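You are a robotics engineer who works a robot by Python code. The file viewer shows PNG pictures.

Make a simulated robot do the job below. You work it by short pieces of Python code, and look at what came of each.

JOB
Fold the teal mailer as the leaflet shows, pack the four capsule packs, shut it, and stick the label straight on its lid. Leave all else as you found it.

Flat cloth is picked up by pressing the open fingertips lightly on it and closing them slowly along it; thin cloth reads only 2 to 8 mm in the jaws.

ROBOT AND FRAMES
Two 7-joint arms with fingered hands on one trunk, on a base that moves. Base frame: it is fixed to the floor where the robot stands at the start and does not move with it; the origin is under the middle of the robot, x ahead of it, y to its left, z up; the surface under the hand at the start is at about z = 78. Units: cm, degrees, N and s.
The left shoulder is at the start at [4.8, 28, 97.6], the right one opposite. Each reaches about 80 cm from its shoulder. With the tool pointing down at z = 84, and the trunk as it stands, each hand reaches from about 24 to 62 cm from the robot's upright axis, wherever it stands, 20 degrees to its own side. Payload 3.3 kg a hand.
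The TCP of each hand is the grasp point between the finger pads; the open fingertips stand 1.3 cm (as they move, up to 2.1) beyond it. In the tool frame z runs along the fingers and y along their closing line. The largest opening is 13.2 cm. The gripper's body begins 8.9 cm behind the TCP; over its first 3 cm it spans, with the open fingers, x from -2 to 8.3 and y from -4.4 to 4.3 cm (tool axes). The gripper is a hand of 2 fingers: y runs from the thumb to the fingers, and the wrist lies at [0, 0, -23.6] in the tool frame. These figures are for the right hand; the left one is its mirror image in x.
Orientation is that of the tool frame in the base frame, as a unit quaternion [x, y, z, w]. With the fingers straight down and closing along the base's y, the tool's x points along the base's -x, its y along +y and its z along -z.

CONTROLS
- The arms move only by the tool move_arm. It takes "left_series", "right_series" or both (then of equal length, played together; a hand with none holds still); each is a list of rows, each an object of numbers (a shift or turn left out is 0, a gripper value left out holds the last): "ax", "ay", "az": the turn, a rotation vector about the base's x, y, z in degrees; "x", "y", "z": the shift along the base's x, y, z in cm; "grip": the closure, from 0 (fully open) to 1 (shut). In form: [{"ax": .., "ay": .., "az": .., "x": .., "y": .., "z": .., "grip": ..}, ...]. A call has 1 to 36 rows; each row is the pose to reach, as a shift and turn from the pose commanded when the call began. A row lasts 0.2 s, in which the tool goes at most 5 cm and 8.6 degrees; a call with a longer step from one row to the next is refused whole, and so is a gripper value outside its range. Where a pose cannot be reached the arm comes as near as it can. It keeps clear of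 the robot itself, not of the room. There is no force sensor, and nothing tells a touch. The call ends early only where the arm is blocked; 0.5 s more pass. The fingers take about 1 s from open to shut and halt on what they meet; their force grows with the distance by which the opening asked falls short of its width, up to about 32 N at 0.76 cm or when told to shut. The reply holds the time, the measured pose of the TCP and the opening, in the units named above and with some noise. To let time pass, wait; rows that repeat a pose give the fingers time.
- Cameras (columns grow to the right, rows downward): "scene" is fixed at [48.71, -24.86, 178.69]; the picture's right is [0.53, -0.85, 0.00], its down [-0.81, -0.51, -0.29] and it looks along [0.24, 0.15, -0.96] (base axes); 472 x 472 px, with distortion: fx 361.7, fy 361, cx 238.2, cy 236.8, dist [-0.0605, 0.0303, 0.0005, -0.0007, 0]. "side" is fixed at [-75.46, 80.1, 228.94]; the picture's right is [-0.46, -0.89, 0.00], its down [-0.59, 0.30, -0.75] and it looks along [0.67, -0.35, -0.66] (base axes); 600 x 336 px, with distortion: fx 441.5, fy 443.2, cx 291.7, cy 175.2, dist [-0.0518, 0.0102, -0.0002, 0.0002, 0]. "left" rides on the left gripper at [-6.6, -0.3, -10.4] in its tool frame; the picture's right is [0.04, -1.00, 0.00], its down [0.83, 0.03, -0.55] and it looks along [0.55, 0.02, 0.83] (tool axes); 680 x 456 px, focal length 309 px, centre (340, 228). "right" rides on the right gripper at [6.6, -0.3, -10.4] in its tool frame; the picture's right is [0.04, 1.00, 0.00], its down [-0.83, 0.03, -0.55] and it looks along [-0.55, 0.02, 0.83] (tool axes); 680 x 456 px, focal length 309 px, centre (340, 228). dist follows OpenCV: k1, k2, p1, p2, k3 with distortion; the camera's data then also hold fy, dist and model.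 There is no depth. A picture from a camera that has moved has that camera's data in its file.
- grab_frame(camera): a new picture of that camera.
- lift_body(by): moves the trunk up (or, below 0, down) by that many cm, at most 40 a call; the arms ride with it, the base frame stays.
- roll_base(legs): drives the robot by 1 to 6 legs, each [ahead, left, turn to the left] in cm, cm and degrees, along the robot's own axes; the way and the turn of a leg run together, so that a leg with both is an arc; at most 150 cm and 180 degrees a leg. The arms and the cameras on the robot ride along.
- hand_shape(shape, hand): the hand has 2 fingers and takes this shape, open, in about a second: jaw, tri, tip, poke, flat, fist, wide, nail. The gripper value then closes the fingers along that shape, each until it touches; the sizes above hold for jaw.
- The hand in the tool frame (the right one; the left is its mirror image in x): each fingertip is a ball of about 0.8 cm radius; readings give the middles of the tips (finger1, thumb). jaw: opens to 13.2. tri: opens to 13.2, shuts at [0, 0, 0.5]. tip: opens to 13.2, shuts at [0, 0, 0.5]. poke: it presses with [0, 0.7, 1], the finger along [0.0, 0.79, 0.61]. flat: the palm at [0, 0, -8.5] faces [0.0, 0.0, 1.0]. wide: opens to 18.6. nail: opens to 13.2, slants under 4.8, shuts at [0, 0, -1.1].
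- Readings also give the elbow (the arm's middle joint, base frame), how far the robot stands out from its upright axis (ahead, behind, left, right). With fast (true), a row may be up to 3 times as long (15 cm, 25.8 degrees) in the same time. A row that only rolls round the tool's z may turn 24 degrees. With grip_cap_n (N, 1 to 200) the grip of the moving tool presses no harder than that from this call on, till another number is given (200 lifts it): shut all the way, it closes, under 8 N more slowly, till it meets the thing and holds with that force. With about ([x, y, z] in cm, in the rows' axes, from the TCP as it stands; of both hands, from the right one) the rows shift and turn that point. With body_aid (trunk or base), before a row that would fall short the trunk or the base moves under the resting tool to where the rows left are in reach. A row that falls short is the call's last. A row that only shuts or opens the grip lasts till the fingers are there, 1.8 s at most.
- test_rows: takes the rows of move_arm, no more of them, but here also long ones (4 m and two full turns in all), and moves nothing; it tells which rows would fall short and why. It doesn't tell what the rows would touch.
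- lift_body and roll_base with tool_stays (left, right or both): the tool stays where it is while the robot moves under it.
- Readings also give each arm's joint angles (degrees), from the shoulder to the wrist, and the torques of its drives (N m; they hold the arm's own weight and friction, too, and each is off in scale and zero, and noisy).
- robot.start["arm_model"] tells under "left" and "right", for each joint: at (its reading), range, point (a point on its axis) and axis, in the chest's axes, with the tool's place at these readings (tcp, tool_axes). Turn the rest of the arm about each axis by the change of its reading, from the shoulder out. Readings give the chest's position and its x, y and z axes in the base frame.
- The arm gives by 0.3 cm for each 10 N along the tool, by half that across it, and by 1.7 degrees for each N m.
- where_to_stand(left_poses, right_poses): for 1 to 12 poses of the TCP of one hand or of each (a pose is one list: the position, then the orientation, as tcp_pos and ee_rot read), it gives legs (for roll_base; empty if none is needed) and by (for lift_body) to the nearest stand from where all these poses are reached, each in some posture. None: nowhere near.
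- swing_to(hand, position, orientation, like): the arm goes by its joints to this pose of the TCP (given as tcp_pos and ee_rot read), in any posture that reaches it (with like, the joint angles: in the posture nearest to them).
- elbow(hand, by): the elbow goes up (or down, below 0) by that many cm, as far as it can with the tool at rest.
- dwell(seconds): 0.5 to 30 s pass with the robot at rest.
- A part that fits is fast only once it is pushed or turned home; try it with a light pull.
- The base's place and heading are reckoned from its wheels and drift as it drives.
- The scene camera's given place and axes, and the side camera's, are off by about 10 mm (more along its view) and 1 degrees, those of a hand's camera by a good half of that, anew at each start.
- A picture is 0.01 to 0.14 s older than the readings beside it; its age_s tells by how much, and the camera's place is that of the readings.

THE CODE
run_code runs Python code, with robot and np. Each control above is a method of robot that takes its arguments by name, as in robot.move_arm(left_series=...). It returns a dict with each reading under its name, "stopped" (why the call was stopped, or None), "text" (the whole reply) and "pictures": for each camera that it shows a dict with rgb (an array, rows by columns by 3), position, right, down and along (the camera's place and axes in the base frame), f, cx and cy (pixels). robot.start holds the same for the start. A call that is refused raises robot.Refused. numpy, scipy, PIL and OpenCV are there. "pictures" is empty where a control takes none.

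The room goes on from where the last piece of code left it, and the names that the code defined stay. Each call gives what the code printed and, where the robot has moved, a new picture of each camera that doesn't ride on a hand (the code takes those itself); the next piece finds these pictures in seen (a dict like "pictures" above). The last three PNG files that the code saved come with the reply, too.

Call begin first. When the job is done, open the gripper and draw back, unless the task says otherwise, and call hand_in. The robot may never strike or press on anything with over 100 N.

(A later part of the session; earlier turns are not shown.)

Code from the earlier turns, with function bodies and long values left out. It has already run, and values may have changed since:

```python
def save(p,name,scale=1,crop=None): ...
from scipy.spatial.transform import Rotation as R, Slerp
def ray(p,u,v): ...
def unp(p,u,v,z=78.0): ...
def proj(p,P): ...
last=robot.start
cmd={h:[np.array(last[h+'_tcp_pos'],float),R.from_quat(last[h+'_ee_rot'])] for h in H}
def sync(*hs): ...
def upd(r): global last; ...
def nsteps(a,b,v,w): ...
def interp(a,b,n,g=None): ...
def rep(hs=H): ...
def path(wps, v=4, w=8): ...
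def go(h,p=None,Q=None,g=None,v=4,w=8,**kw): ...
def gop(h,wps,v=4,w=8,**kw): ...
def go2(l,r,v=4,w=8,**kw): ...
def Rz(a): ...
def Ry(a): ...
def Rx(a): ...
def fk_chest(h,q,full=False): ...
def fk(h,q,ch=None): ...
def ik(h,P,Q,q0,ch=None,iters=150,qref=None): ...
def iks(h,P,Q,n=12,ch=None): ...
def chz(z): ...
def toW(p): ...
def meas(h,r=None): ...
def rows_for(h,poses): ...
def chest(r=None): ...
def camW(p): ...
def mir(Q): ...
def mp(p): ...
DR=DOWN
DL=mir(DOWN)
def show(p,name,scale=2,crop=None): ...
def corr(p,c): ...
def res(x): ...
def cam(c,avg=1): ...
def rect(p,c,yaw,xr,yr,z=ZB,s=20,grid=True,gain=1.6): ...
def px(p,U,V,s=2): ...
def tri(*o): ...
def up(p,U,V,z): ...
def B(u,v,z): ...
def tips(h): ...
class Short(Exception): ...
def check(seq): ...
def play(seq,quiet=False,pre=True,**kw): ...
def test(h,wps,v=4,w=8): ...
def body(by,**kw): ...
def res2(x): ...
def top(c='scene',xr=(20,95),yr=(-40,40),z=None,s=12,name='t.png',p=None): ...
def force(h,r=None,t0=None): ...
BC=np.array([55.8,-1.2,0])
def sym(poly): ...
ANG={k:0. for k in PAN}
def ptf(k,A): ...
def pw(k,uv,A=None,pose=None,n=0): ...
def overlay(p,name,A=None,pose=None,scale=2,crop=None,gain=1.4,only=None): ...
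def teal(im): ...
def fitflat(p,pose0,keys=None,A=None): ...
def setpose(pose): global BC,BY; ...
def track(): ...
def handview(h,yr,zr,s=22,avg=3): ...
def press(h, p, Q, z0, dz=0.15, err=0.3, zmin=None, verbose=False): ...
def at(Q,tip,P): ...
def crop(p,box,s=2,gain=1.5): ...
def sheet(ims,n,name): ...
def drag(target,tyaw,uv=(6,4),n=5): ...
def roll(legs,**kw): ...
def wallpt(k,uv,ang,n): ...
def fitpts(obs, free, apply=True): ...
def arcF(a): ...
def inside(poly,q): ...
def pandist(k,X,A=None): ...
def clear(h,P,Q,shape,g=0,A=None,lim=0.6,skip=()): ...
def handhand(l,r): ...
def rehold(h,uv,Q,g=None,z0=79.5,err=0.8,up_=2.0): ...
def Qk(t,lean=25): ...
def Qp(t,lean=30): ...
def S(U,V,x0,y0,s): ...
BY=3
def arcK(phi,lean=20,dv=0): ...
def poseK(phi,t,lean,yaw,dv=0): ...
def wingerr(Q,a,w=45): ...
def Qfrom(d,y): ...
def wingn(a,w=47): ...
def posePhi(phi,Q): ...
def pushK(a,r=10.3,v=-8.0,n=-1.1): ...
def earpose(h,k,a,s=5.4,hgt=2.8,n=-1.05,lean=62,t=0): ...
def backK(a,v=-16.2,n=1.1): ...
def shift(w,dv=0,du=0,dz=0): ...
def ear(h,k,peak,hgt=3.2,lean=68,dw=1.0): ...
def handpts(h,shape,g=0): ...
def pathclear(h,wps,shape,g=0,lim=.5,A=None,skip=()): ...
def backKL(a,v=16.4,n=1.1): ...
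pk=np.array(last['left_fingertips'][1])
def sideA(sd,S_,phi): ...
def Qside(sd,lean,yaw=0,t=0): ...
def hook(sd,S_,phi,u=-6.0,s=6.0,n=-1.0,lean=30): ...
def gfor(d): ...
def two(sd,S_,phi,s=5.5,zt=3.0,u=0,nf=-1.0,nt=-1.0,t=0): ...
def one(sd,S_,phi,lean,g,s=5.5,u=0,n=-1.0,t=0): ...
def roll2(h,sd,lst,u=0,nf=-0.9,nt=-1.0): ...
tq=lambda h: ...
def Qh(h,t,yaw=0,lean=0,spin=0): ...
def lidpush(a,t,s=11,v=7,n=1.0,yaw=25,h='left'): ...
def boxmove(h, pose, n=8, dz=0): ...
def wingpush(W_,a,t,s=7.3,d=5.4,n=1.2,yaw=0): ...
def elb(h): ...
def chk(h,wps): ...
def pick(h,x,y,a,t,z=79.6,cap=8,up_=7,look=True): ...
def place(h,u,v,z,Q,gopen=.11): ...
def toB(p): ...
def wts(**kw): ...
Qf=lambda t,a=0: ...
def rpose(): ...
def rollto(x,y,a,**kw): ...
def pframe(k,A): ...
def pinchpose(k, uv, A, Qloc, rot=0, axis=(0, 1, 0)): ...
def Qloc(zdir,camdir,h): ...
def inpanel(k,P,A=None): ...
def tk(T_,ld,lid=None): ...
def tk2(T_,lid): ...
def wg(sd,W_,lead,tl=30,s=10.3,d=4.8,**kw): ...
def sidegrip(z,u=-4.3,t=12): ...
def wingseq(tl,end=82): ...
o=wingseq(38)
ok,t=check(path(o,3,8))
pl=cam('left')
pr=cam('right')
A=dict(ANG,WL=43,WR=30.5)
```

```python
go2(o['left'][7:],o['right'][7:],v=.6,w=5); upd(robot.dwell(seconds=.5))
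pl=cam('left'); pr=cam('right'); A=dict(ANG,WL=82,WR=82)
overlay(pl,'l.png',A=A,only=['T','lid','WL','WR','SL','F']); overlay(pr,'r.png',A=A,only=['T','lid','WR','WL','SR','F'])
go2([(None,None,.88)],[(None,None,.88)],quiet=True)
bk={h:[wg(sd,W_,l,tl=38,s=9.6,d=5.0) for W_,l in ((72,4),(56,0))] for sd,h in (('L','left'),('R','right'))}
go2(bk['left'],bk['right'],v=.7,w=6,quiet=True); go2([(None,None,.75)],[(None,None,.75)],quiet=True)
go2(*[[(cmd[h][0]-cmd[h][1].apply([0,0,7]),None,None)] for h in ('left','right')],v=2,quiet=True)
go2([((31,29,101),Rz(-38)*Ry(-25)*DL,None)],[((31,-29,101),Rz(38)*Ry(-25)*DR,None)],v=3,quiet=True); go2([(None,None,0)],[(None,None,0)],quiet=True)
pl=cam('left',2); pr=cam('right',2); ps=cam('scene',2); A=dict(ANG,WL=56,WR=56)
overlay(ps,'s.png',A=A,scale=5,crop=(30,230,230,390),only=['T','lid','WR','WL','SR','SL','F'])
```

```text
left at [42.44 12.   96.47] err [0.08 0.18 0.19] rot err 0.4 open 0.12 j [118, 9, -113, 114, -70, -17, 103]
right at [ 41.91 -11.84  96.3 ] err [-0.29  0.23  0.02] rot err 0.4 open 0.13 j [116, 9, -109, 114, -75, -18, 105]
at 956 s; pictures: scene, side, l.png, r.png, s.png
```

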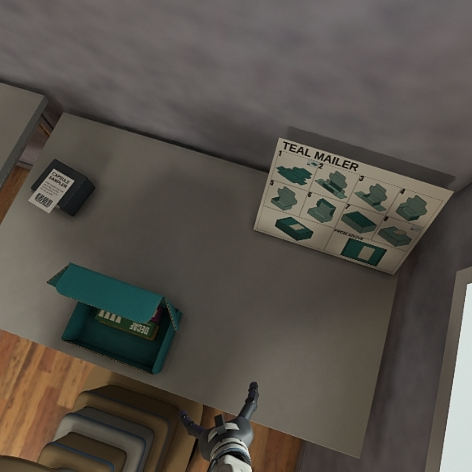

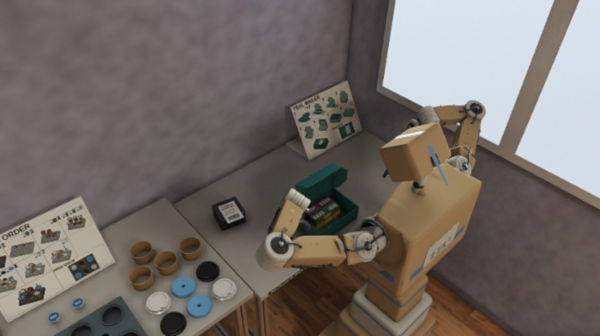

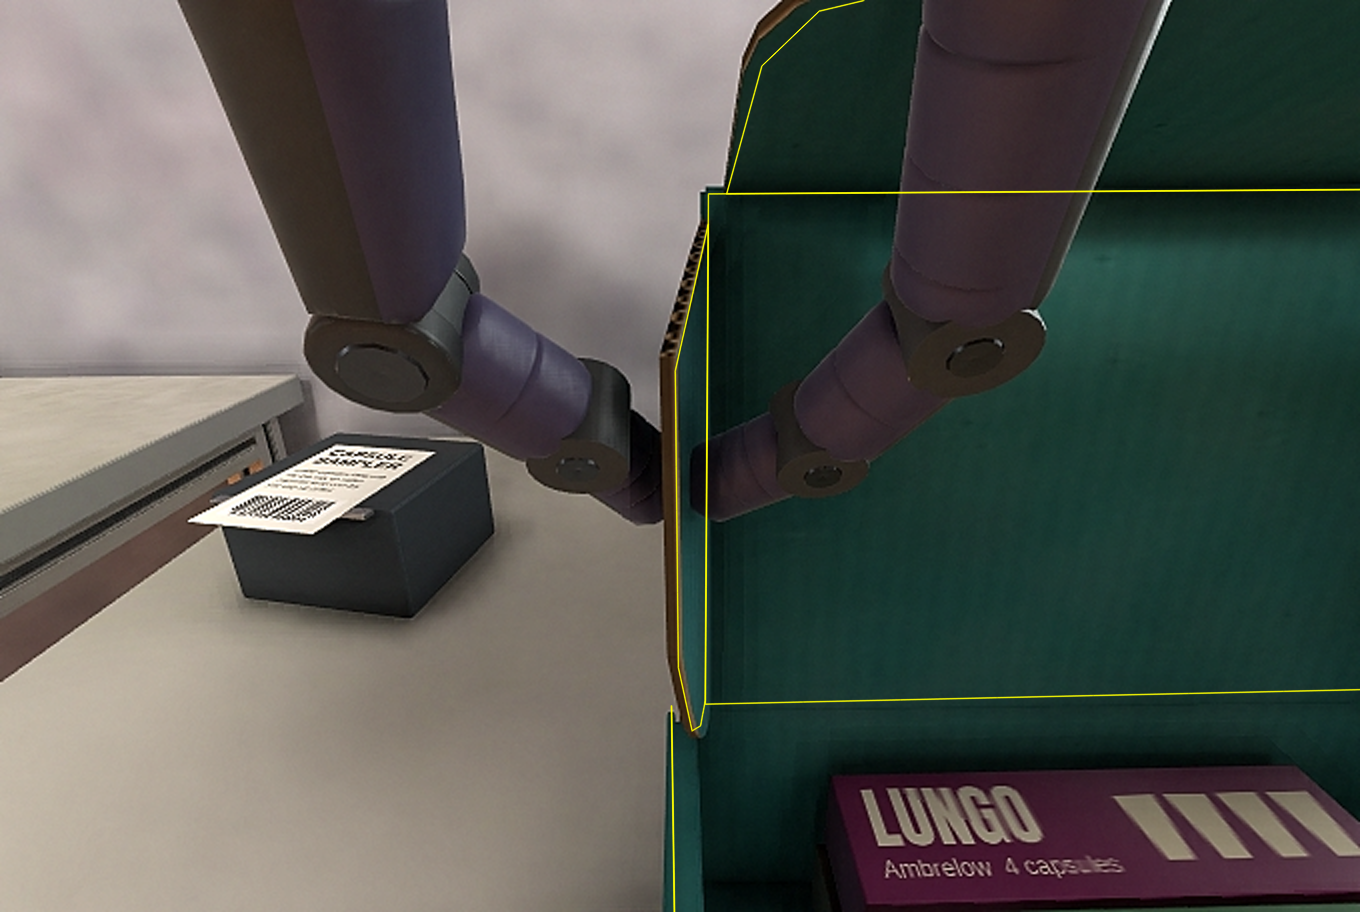

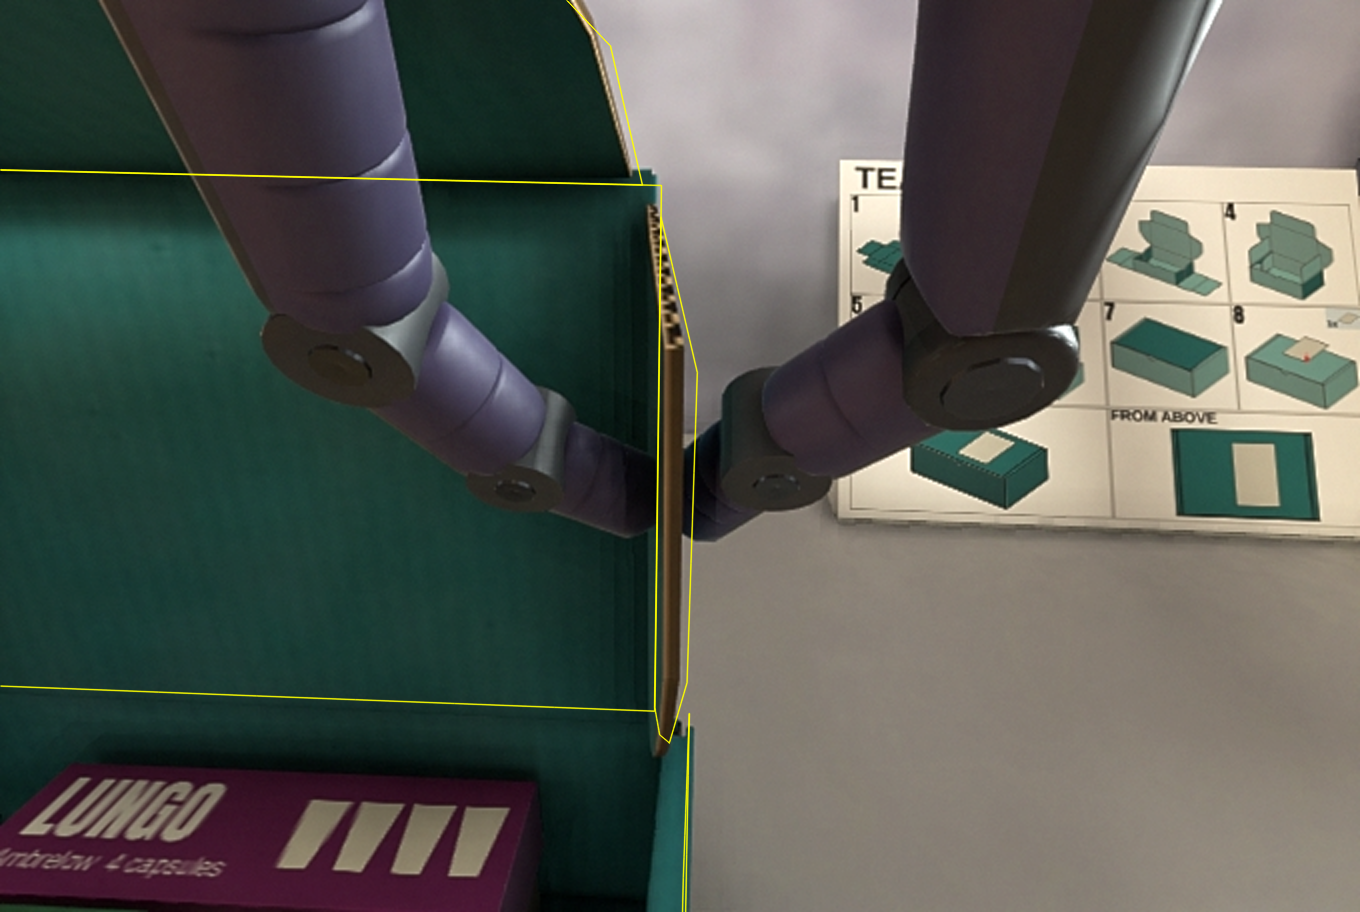

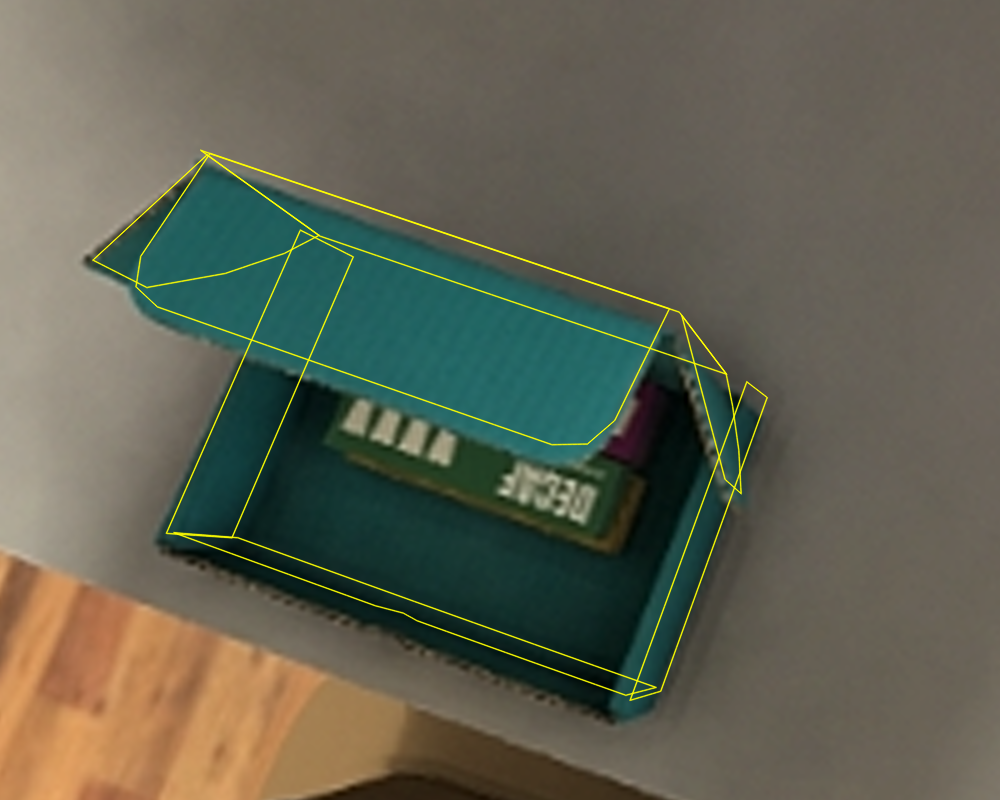

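```python
setpose((38.1,-0.1,-1.2)); ANG.update(WL=50,WR=50,K=87,lid=0)
overlay(pl,'l.png',only=['T','lid','WL','WR','SL','F']); overlay(pr,'r.png',only=['T','lid','WR','WL','SR','F'])
```

```text
at 956 s; pictures: l.png, r.png
```

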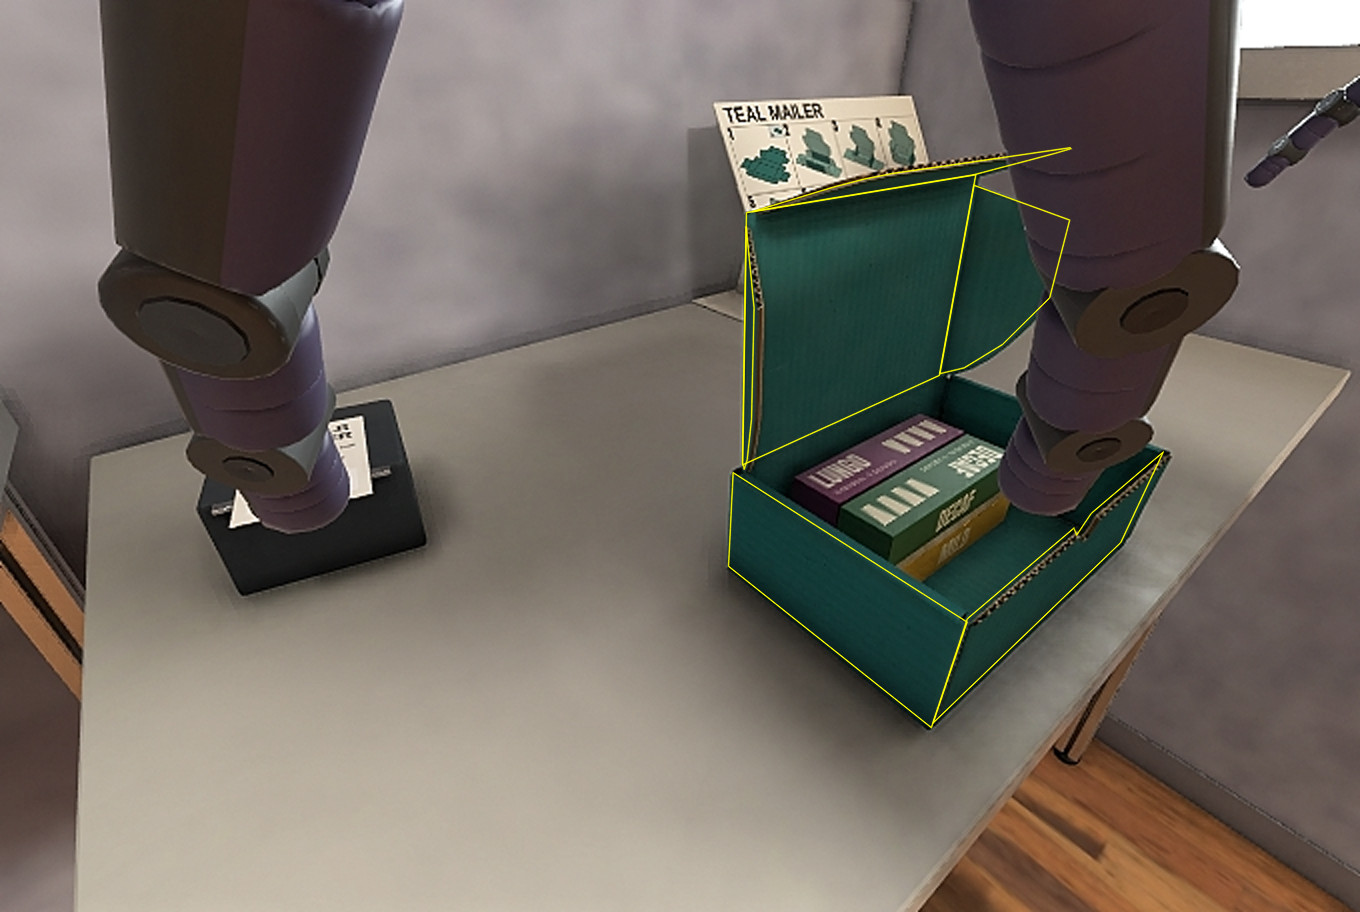

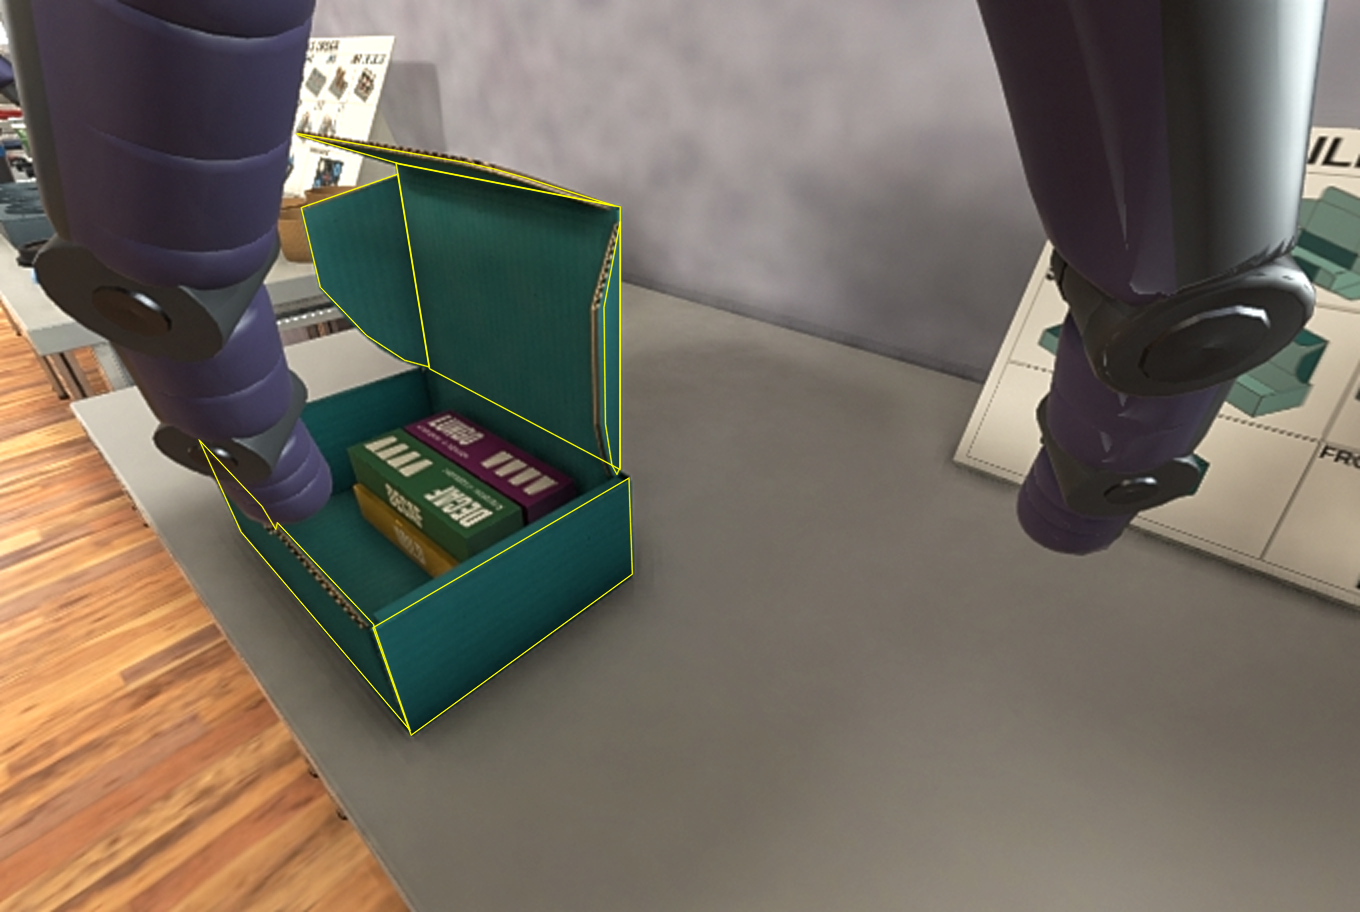

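```python
setpose((38.0,-0.15,-1.2)); ANG.update(WL=54,WR=54)
upd(robot.hand_shape(shape='poke',hand='left')); upd(robot.hand_shape(shape='poke',hand='right'))
print(pk,last['left_fingertips'],last['right_fingertips'])
def wp(sd,W_,lid,n=-.85,s=11,d=4.2,lean=60,t=0):
    sg=1 if sd=='L' else -1; Q=Qside(sd,lean,0,t)
    return (at(Q,pk,pw('W'+sd,(15.75+s,sg*(11.2+d)),dict(ANG,lid=lid,**{'W'+sd:W_}),n=n)[0]),Q,None)
ST=[(54,0),(65,1),(76,2),(87,3),(96,4),(96,12),(96,20),(96,28),(96,36),(96,44),(96,52),(96,59)]
F_={h:[wp(sd,54,0,n=-4)]+[wp(sd,*a) for a in ST] for sd,h in (('L','left'),('R','right'))}
for a,w in zip(ST,F_['left'][1:]): print(a,np.round(w[0],1),clear('left',w[0],w[1],'poke',0,dict(ANG,lid=a[1],WL=a[0]),lim=1))
print(pathclear('left',F_['left'][:1],'poke',lim=1.5)); print(check(path(F_,3,8)))
```

```text
[-0.04  0.21  0.52] [[0.1, 1.05, -3.25], [-0.01, -0.06, 0.45]] [[-0.02, 1.01, -3.25], [-0.02, 0.49, 0.38]]
(54, 0) [44.3 14.6 97.2] {'WL:thdist': 0.7, 'WL:thdistTIP': -0.1}
(65, 1) [43.6 14.  97.2] {'WL:thdist': 0.8, 'WL:thdistTIP': -0.1}
(76, 2) [43.  13.3 97.2] {'WL:thdist': 0.9, 'WL:thdistTIP': -0.1}
(87, 3) [42.5 12.6 97.1] {'WL:thdist': 0.9, 'WL:thdistTIP': -0.1}
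(96, 4) [42.1 11.9 97. ] {'WL:thdist': 0.9, 'WL:thdistTIP': -0.1}
(96, 12) [40.7 12.  96.3] {'WL:thdist': 0.9, 'WL:thdistTIP': -0.1}
(96, 20) [39.3 12.  95.4] {'WL:thdist': 0.9, 'WL:thdistTIP': -0.1}
(96, 28) [38.1 12.  94.3] {'WL:thdist': 0.9, 'WL:thdistTIP': -0.1, 'WL:f1mid': 0.9}
(96, 36) [37. 12. 93.] {'WL:thdist': 0.9, 'WL:thdistTIP': -0.1, 'WL:f1mid': 0.7}
(96, 44) [36.2 12.1 91.6] {'lid:f1mid': 0.8, 'WL:thdist': 0.9, 'WL:thdistTIP': -0.1, 'WL:f1mid': 0.7}
(96, 52) [35.5 12.1 90.1] {'lid:f1mid': 0.8, 'WL:thdist': 0.9, 'WL:thdistTIP': -0.1, 'WL:f1mid': 0.6}
(96, 59) [35.1 12.1 88.7] {'lid:f1mid': 0.7, 'SL:thmid': 0.9, 'SL:thdist': 1.0, 'PL:thmid': 0.9, 'PL:thdist': 1.0, 'WL:thdist': 0.9, 'WL:thdistTIP': -0.1, 'WL:f1mid': 0.6}
{}
(True, 'every row is in reach')
at 959 s; pictures: scene, side
```

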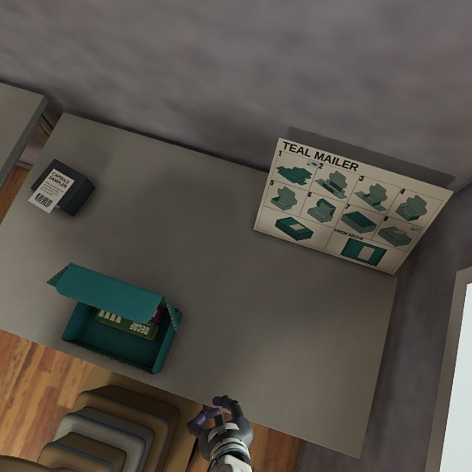

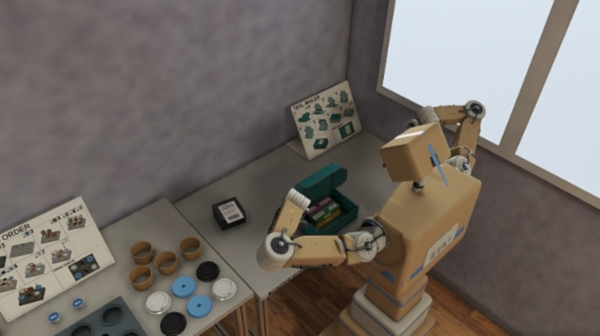

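```python
F_={h:[wp(sd,54,0,n=-4,lean=64)]+[wp(sd,*a,lean=64) for a in ST] for sd,h in (('L','left'),('R','right'))}
go2(F_['left'][:1],F_['right'][:1],v=3,quiet=True); print(elb('left'),elb('right'))
go2(F_['left'][1:6],F_['right'][1:6],v=.6); print(last['left_fingertips'],last['right_fingertips'])
pl=cam('left'); pr=cam('right'); ps=cam('scene',2); A=dict(ANG,WL=96,WR=96,lid=4)
overlay(pl,'l.png',A=A,only=['T','lid','WL','WR','SL','F']); overlay(pr,'r.png',A=A,only=['T','lid','WR','WL','SR','F'])
overlay(ps,'s.png',A=A,scale=5,crop=(30,230,230,390),only=['T','lid','WR','WL','SR','SL','F'])
```

```text
[ 22.6  44.6 117.7] [ 21.3 -46.4 117.2]
left at [42.17 12.29 97.12] err [0.02 0.36 0.14] rot err 0.6 open 0.02 j [86, 45, -96, 83, -31, 45, 57]
right at [ 41.52 -12.32  97.  ] err [-0.04  0.07  0.02] rot err 0.4 open 0.0 j [87, 48, -98, 89, -27, 40, 60]
[[0.1, 1.05, -3.25], [0.09, 0.1, 0.46]] [[0.02, 1.11, -3.32], [0.04, 0.1, 0.44]]
at 964 s; pictures: scene, side, l.png, r.png, s.png
```

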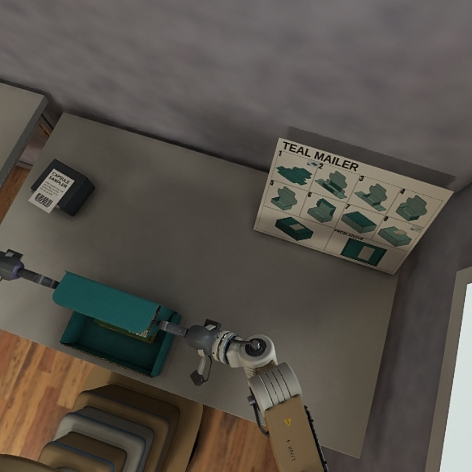

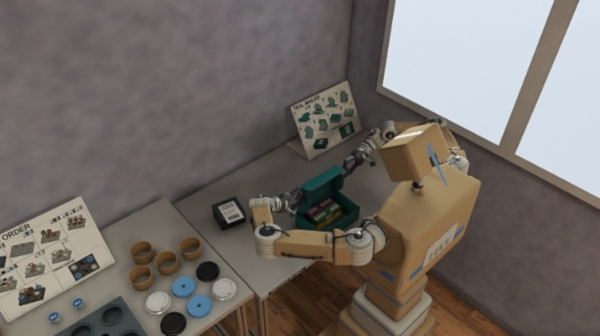

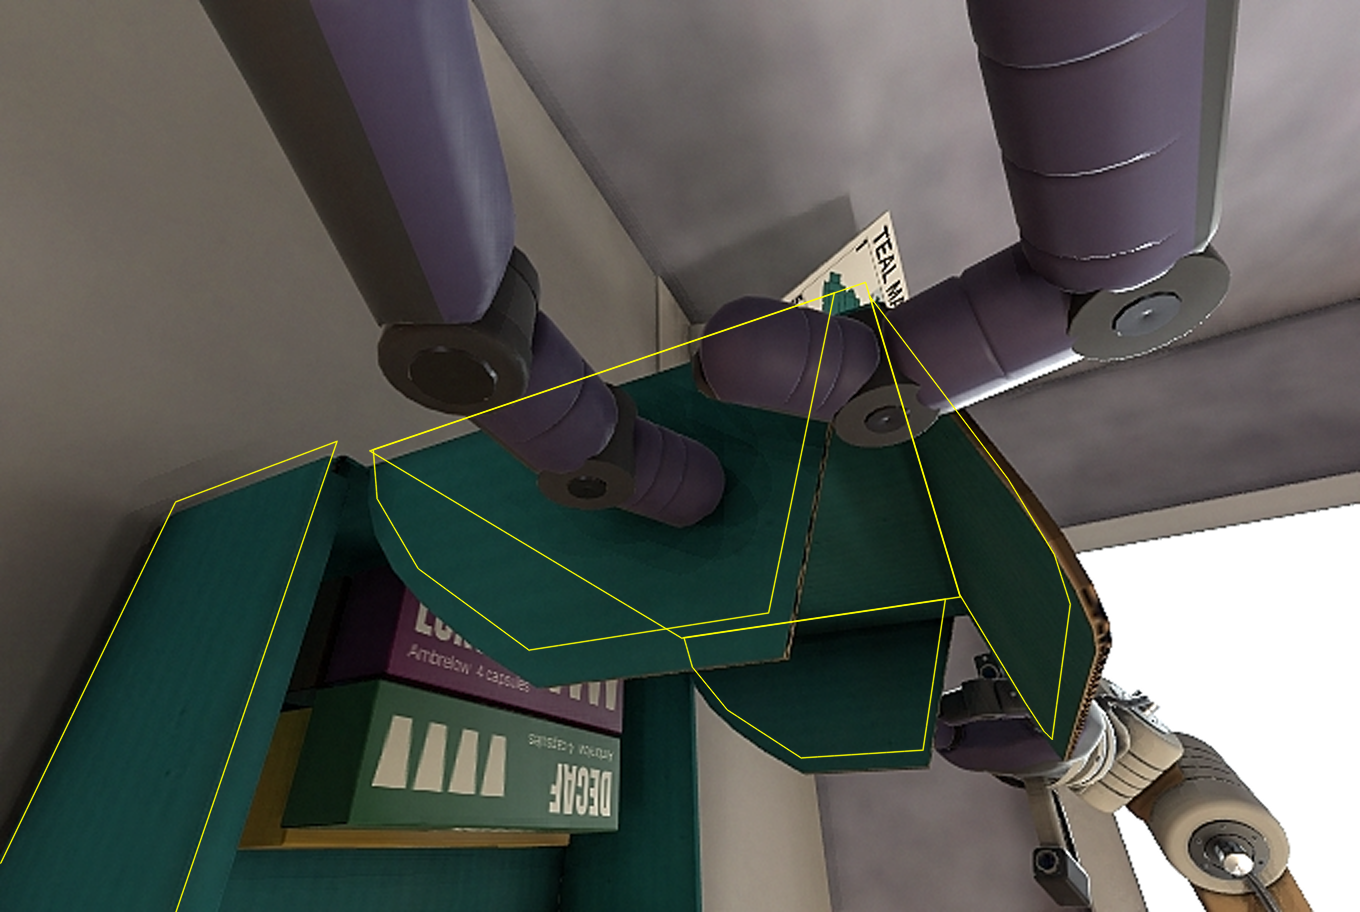

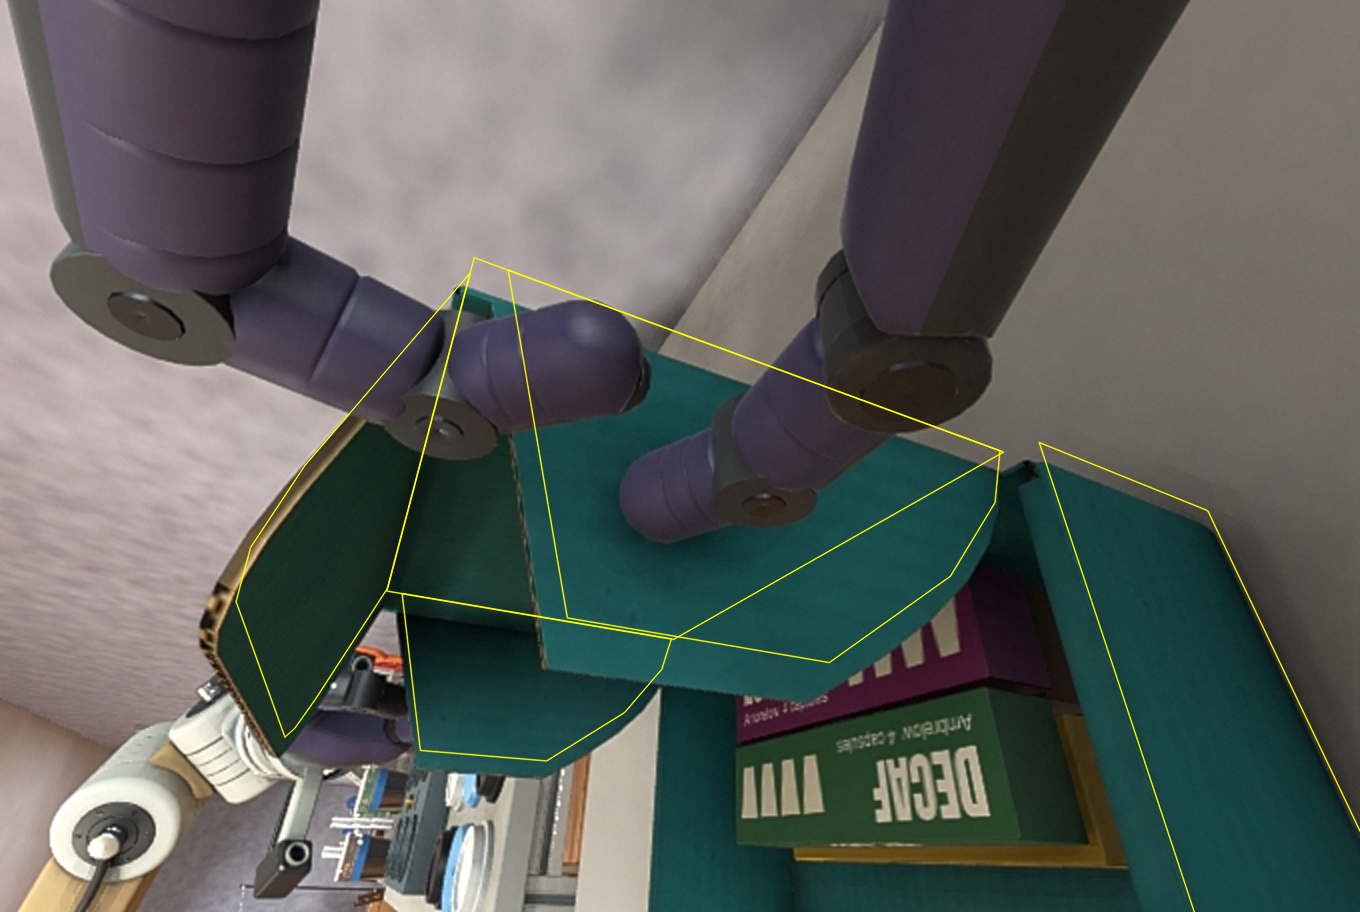

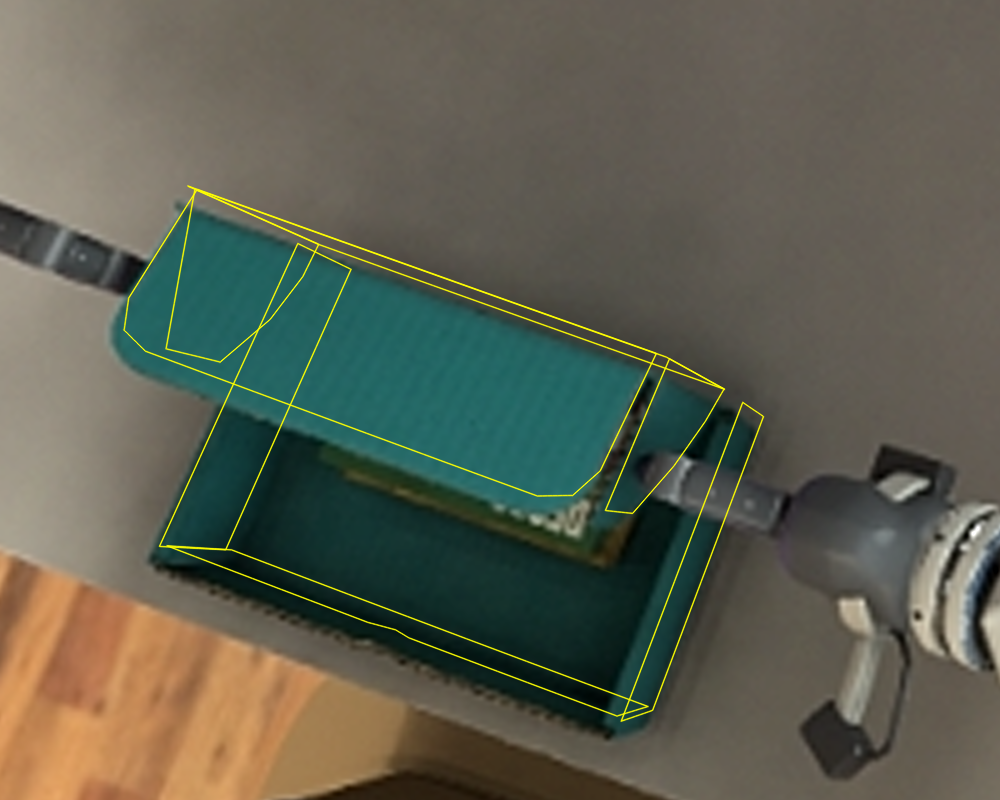

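```python
ANG.update(WL=94,WR=94,lid=4)
obs=[(pl,'WL',(28,18.05),791,660),(pl,'WL',(22.4,18.05),535,686),(pl,'WR',(28,-18.05),929,768),(pl,'WR',(22.4,-18.05),805,772),(pl,'SL',(8,20.15),338,458),(pl,'SL',(8,12.3),170,510),
(pr,'WR',(28,-18.05),543,668),(pr,'WR',(22.4,-18.05),815,700),(pr,'WL',(28,18.05),415,768),(pr,'WL',(22.4,18.05),549,777),(pr,'lid',(31.1,-11.2),459,289),(pr,'SR',(8,-20.15),1034,463),(pr,'SR',(8,-12.3),1208,522),
(ps,'lid',(31.1,11.2),*S(178,205,30,230,5)),(ps,'F',(-15.65,12),*S(157,566,30,230,5)),(ps,'F',(-15.65,-12),*S(610,738,30,230,5))]
fitpts(obs,['x','y','a','lid','WL','WR'])
for h,k in (('left','WL'),('right','WR')): print(h,inpanel(k,tips(h)[1]), Rz(-BY).apply(tips(h)[1]-BC))
overlay(pl,'l.png',only=['T','lid','WL','WR','SL','F']); overlay(pr,'r.png',only=['T','lid','WR','WL','SR','F'])
```

```text
{'x': 37.35, 'y': -0.03, 'a': -1.09, 'lid': 4.66, 'WL': 101.12, 'WR': 100.76} res [ 6.9  0.8 -0.9  0.1  3.1  1.1  3.9  0.4  5.5 -0.3  3.4 -4.1 -5.8  0.2  0.  -0.3 -2.  -0.1 -0.1  0.5 -2.6  0.1 -3.8 -0.2 -2.  -3.8 -0.3 -0.3  0.5 -1.5  0.1
 -1.9]
left [26.84 14.31 -1.38] [ 4.67 11.96 97.  ]
right [ 26.74 -14.66  -1.24] [  4.36 -11.77  96.89]
at 964 s; pictures: l.png, r.png
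```

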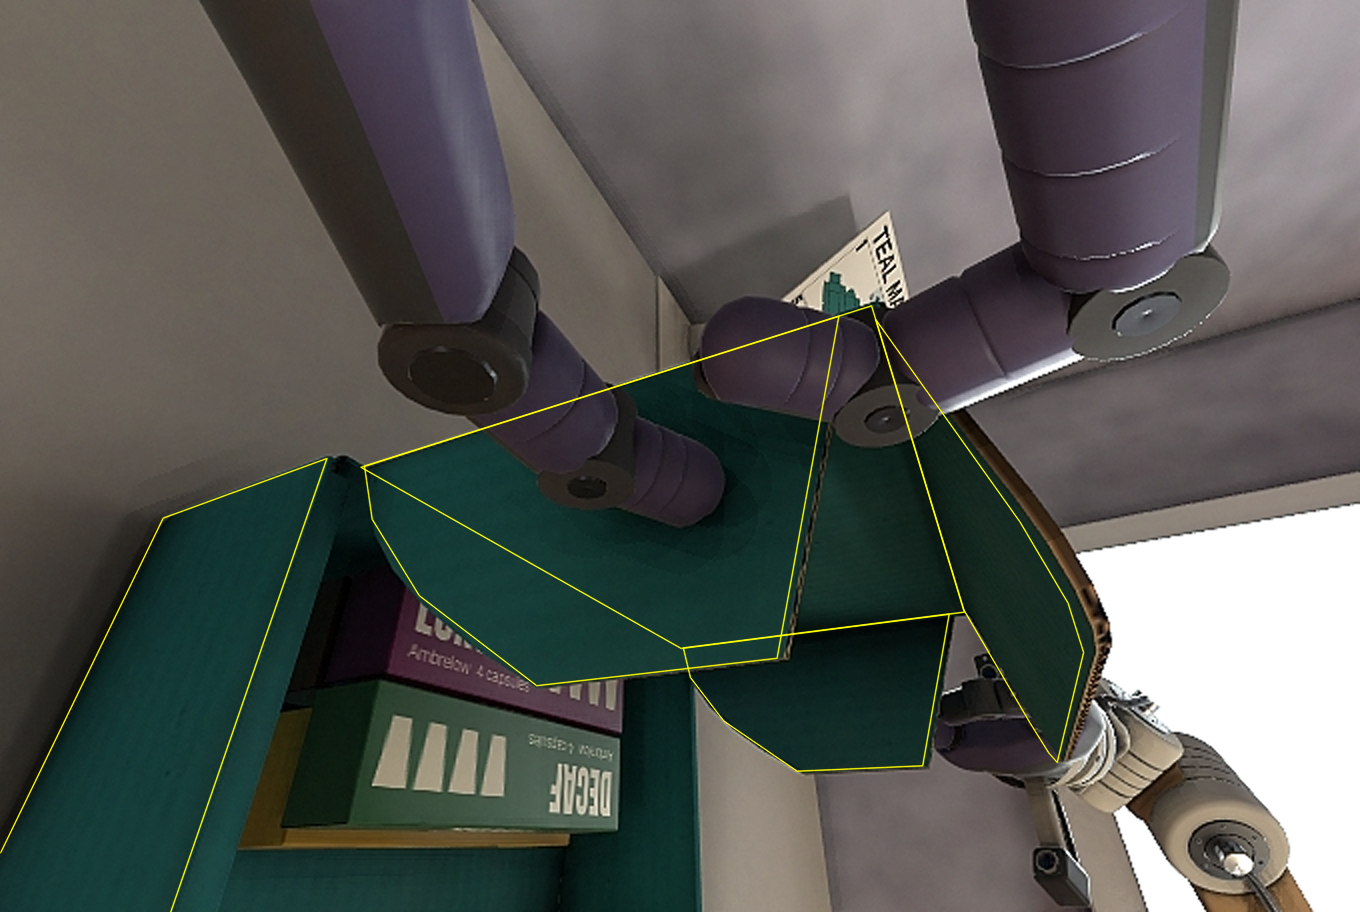

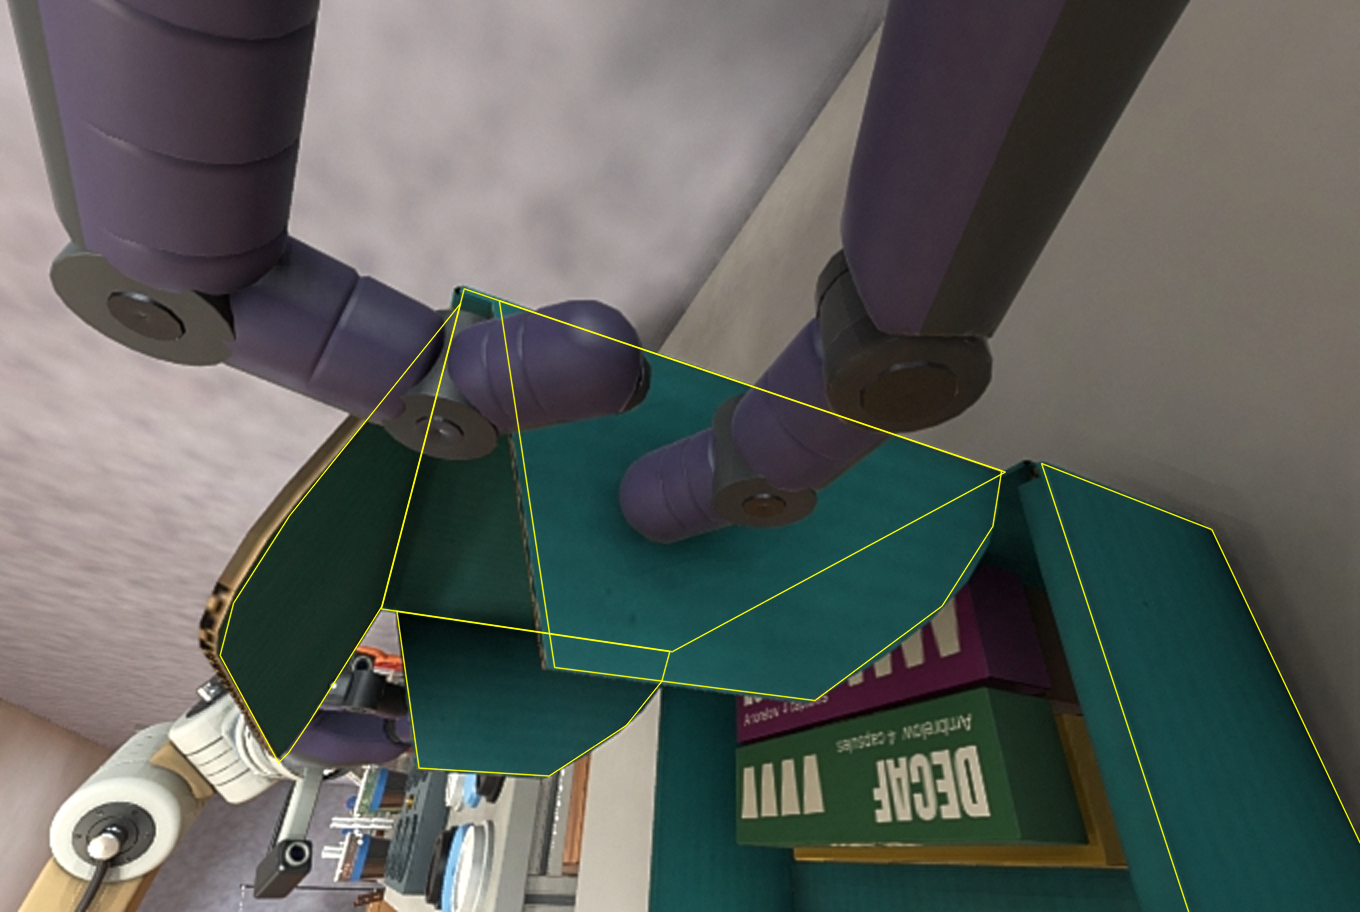

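```python
def hinge(): return pw('lid',(15.75,0))[0]
def swing(h,degs,P0=None,shr=0.0):
    ax=Rz(BY).apply([0,-1,0]); c=hinge(); Q=cmd[h][1]; P=(P0 if P0 is not None else cmd[h][0])+Q.apply(pk); r=P-c
    ra=ax*(r@ax); rp=r-ra; out=[]
    for a in degs:
        k=1-shr*min(1,a/20)/np.linalg.norm(rp)
        out.append((c+ra+R.from_rotvec(np.radians(a)*ax).apply(rp*k)-Q.apply(pk),Q,None))
    return out
dg=[5,10,15,20,26]
go2(swing('left',dg,shr=.3),swing('right',dg,shr=.3),v=.6)
pl=cam('left'); pr=cam('right'); ps=cam('scene',2); A=dict(ANG,lid=ANG['lid']+26)
overlay(pl,'l.png',A=A,only=['T','lid','WL','WR','SL','F']); overlay(pr,'r.png',A=A,only=['T','lid','WR','WL','SR','F'])
overlay(ps,'s.png',A=A,scale=5,crop=(30,240,230,400),only=['T','lid','WR','WL','SR','SL','F'])
```

```text
left at [37.77 12.22 94.19] err [-0.19  0.21  0.18] rot err 0.5 open 0.02 j [82, 50, -98, 94, -26, 38, 56]
right at [ 37.08 -12.18  93.95] err [-0.29  0.13 -0.04] rot err 0.4 open 0.0 j [82, 53, -98, 99, -24, 34, 58]
at 967 s; pictures: scene, side, l.png, r.png, s.png
```

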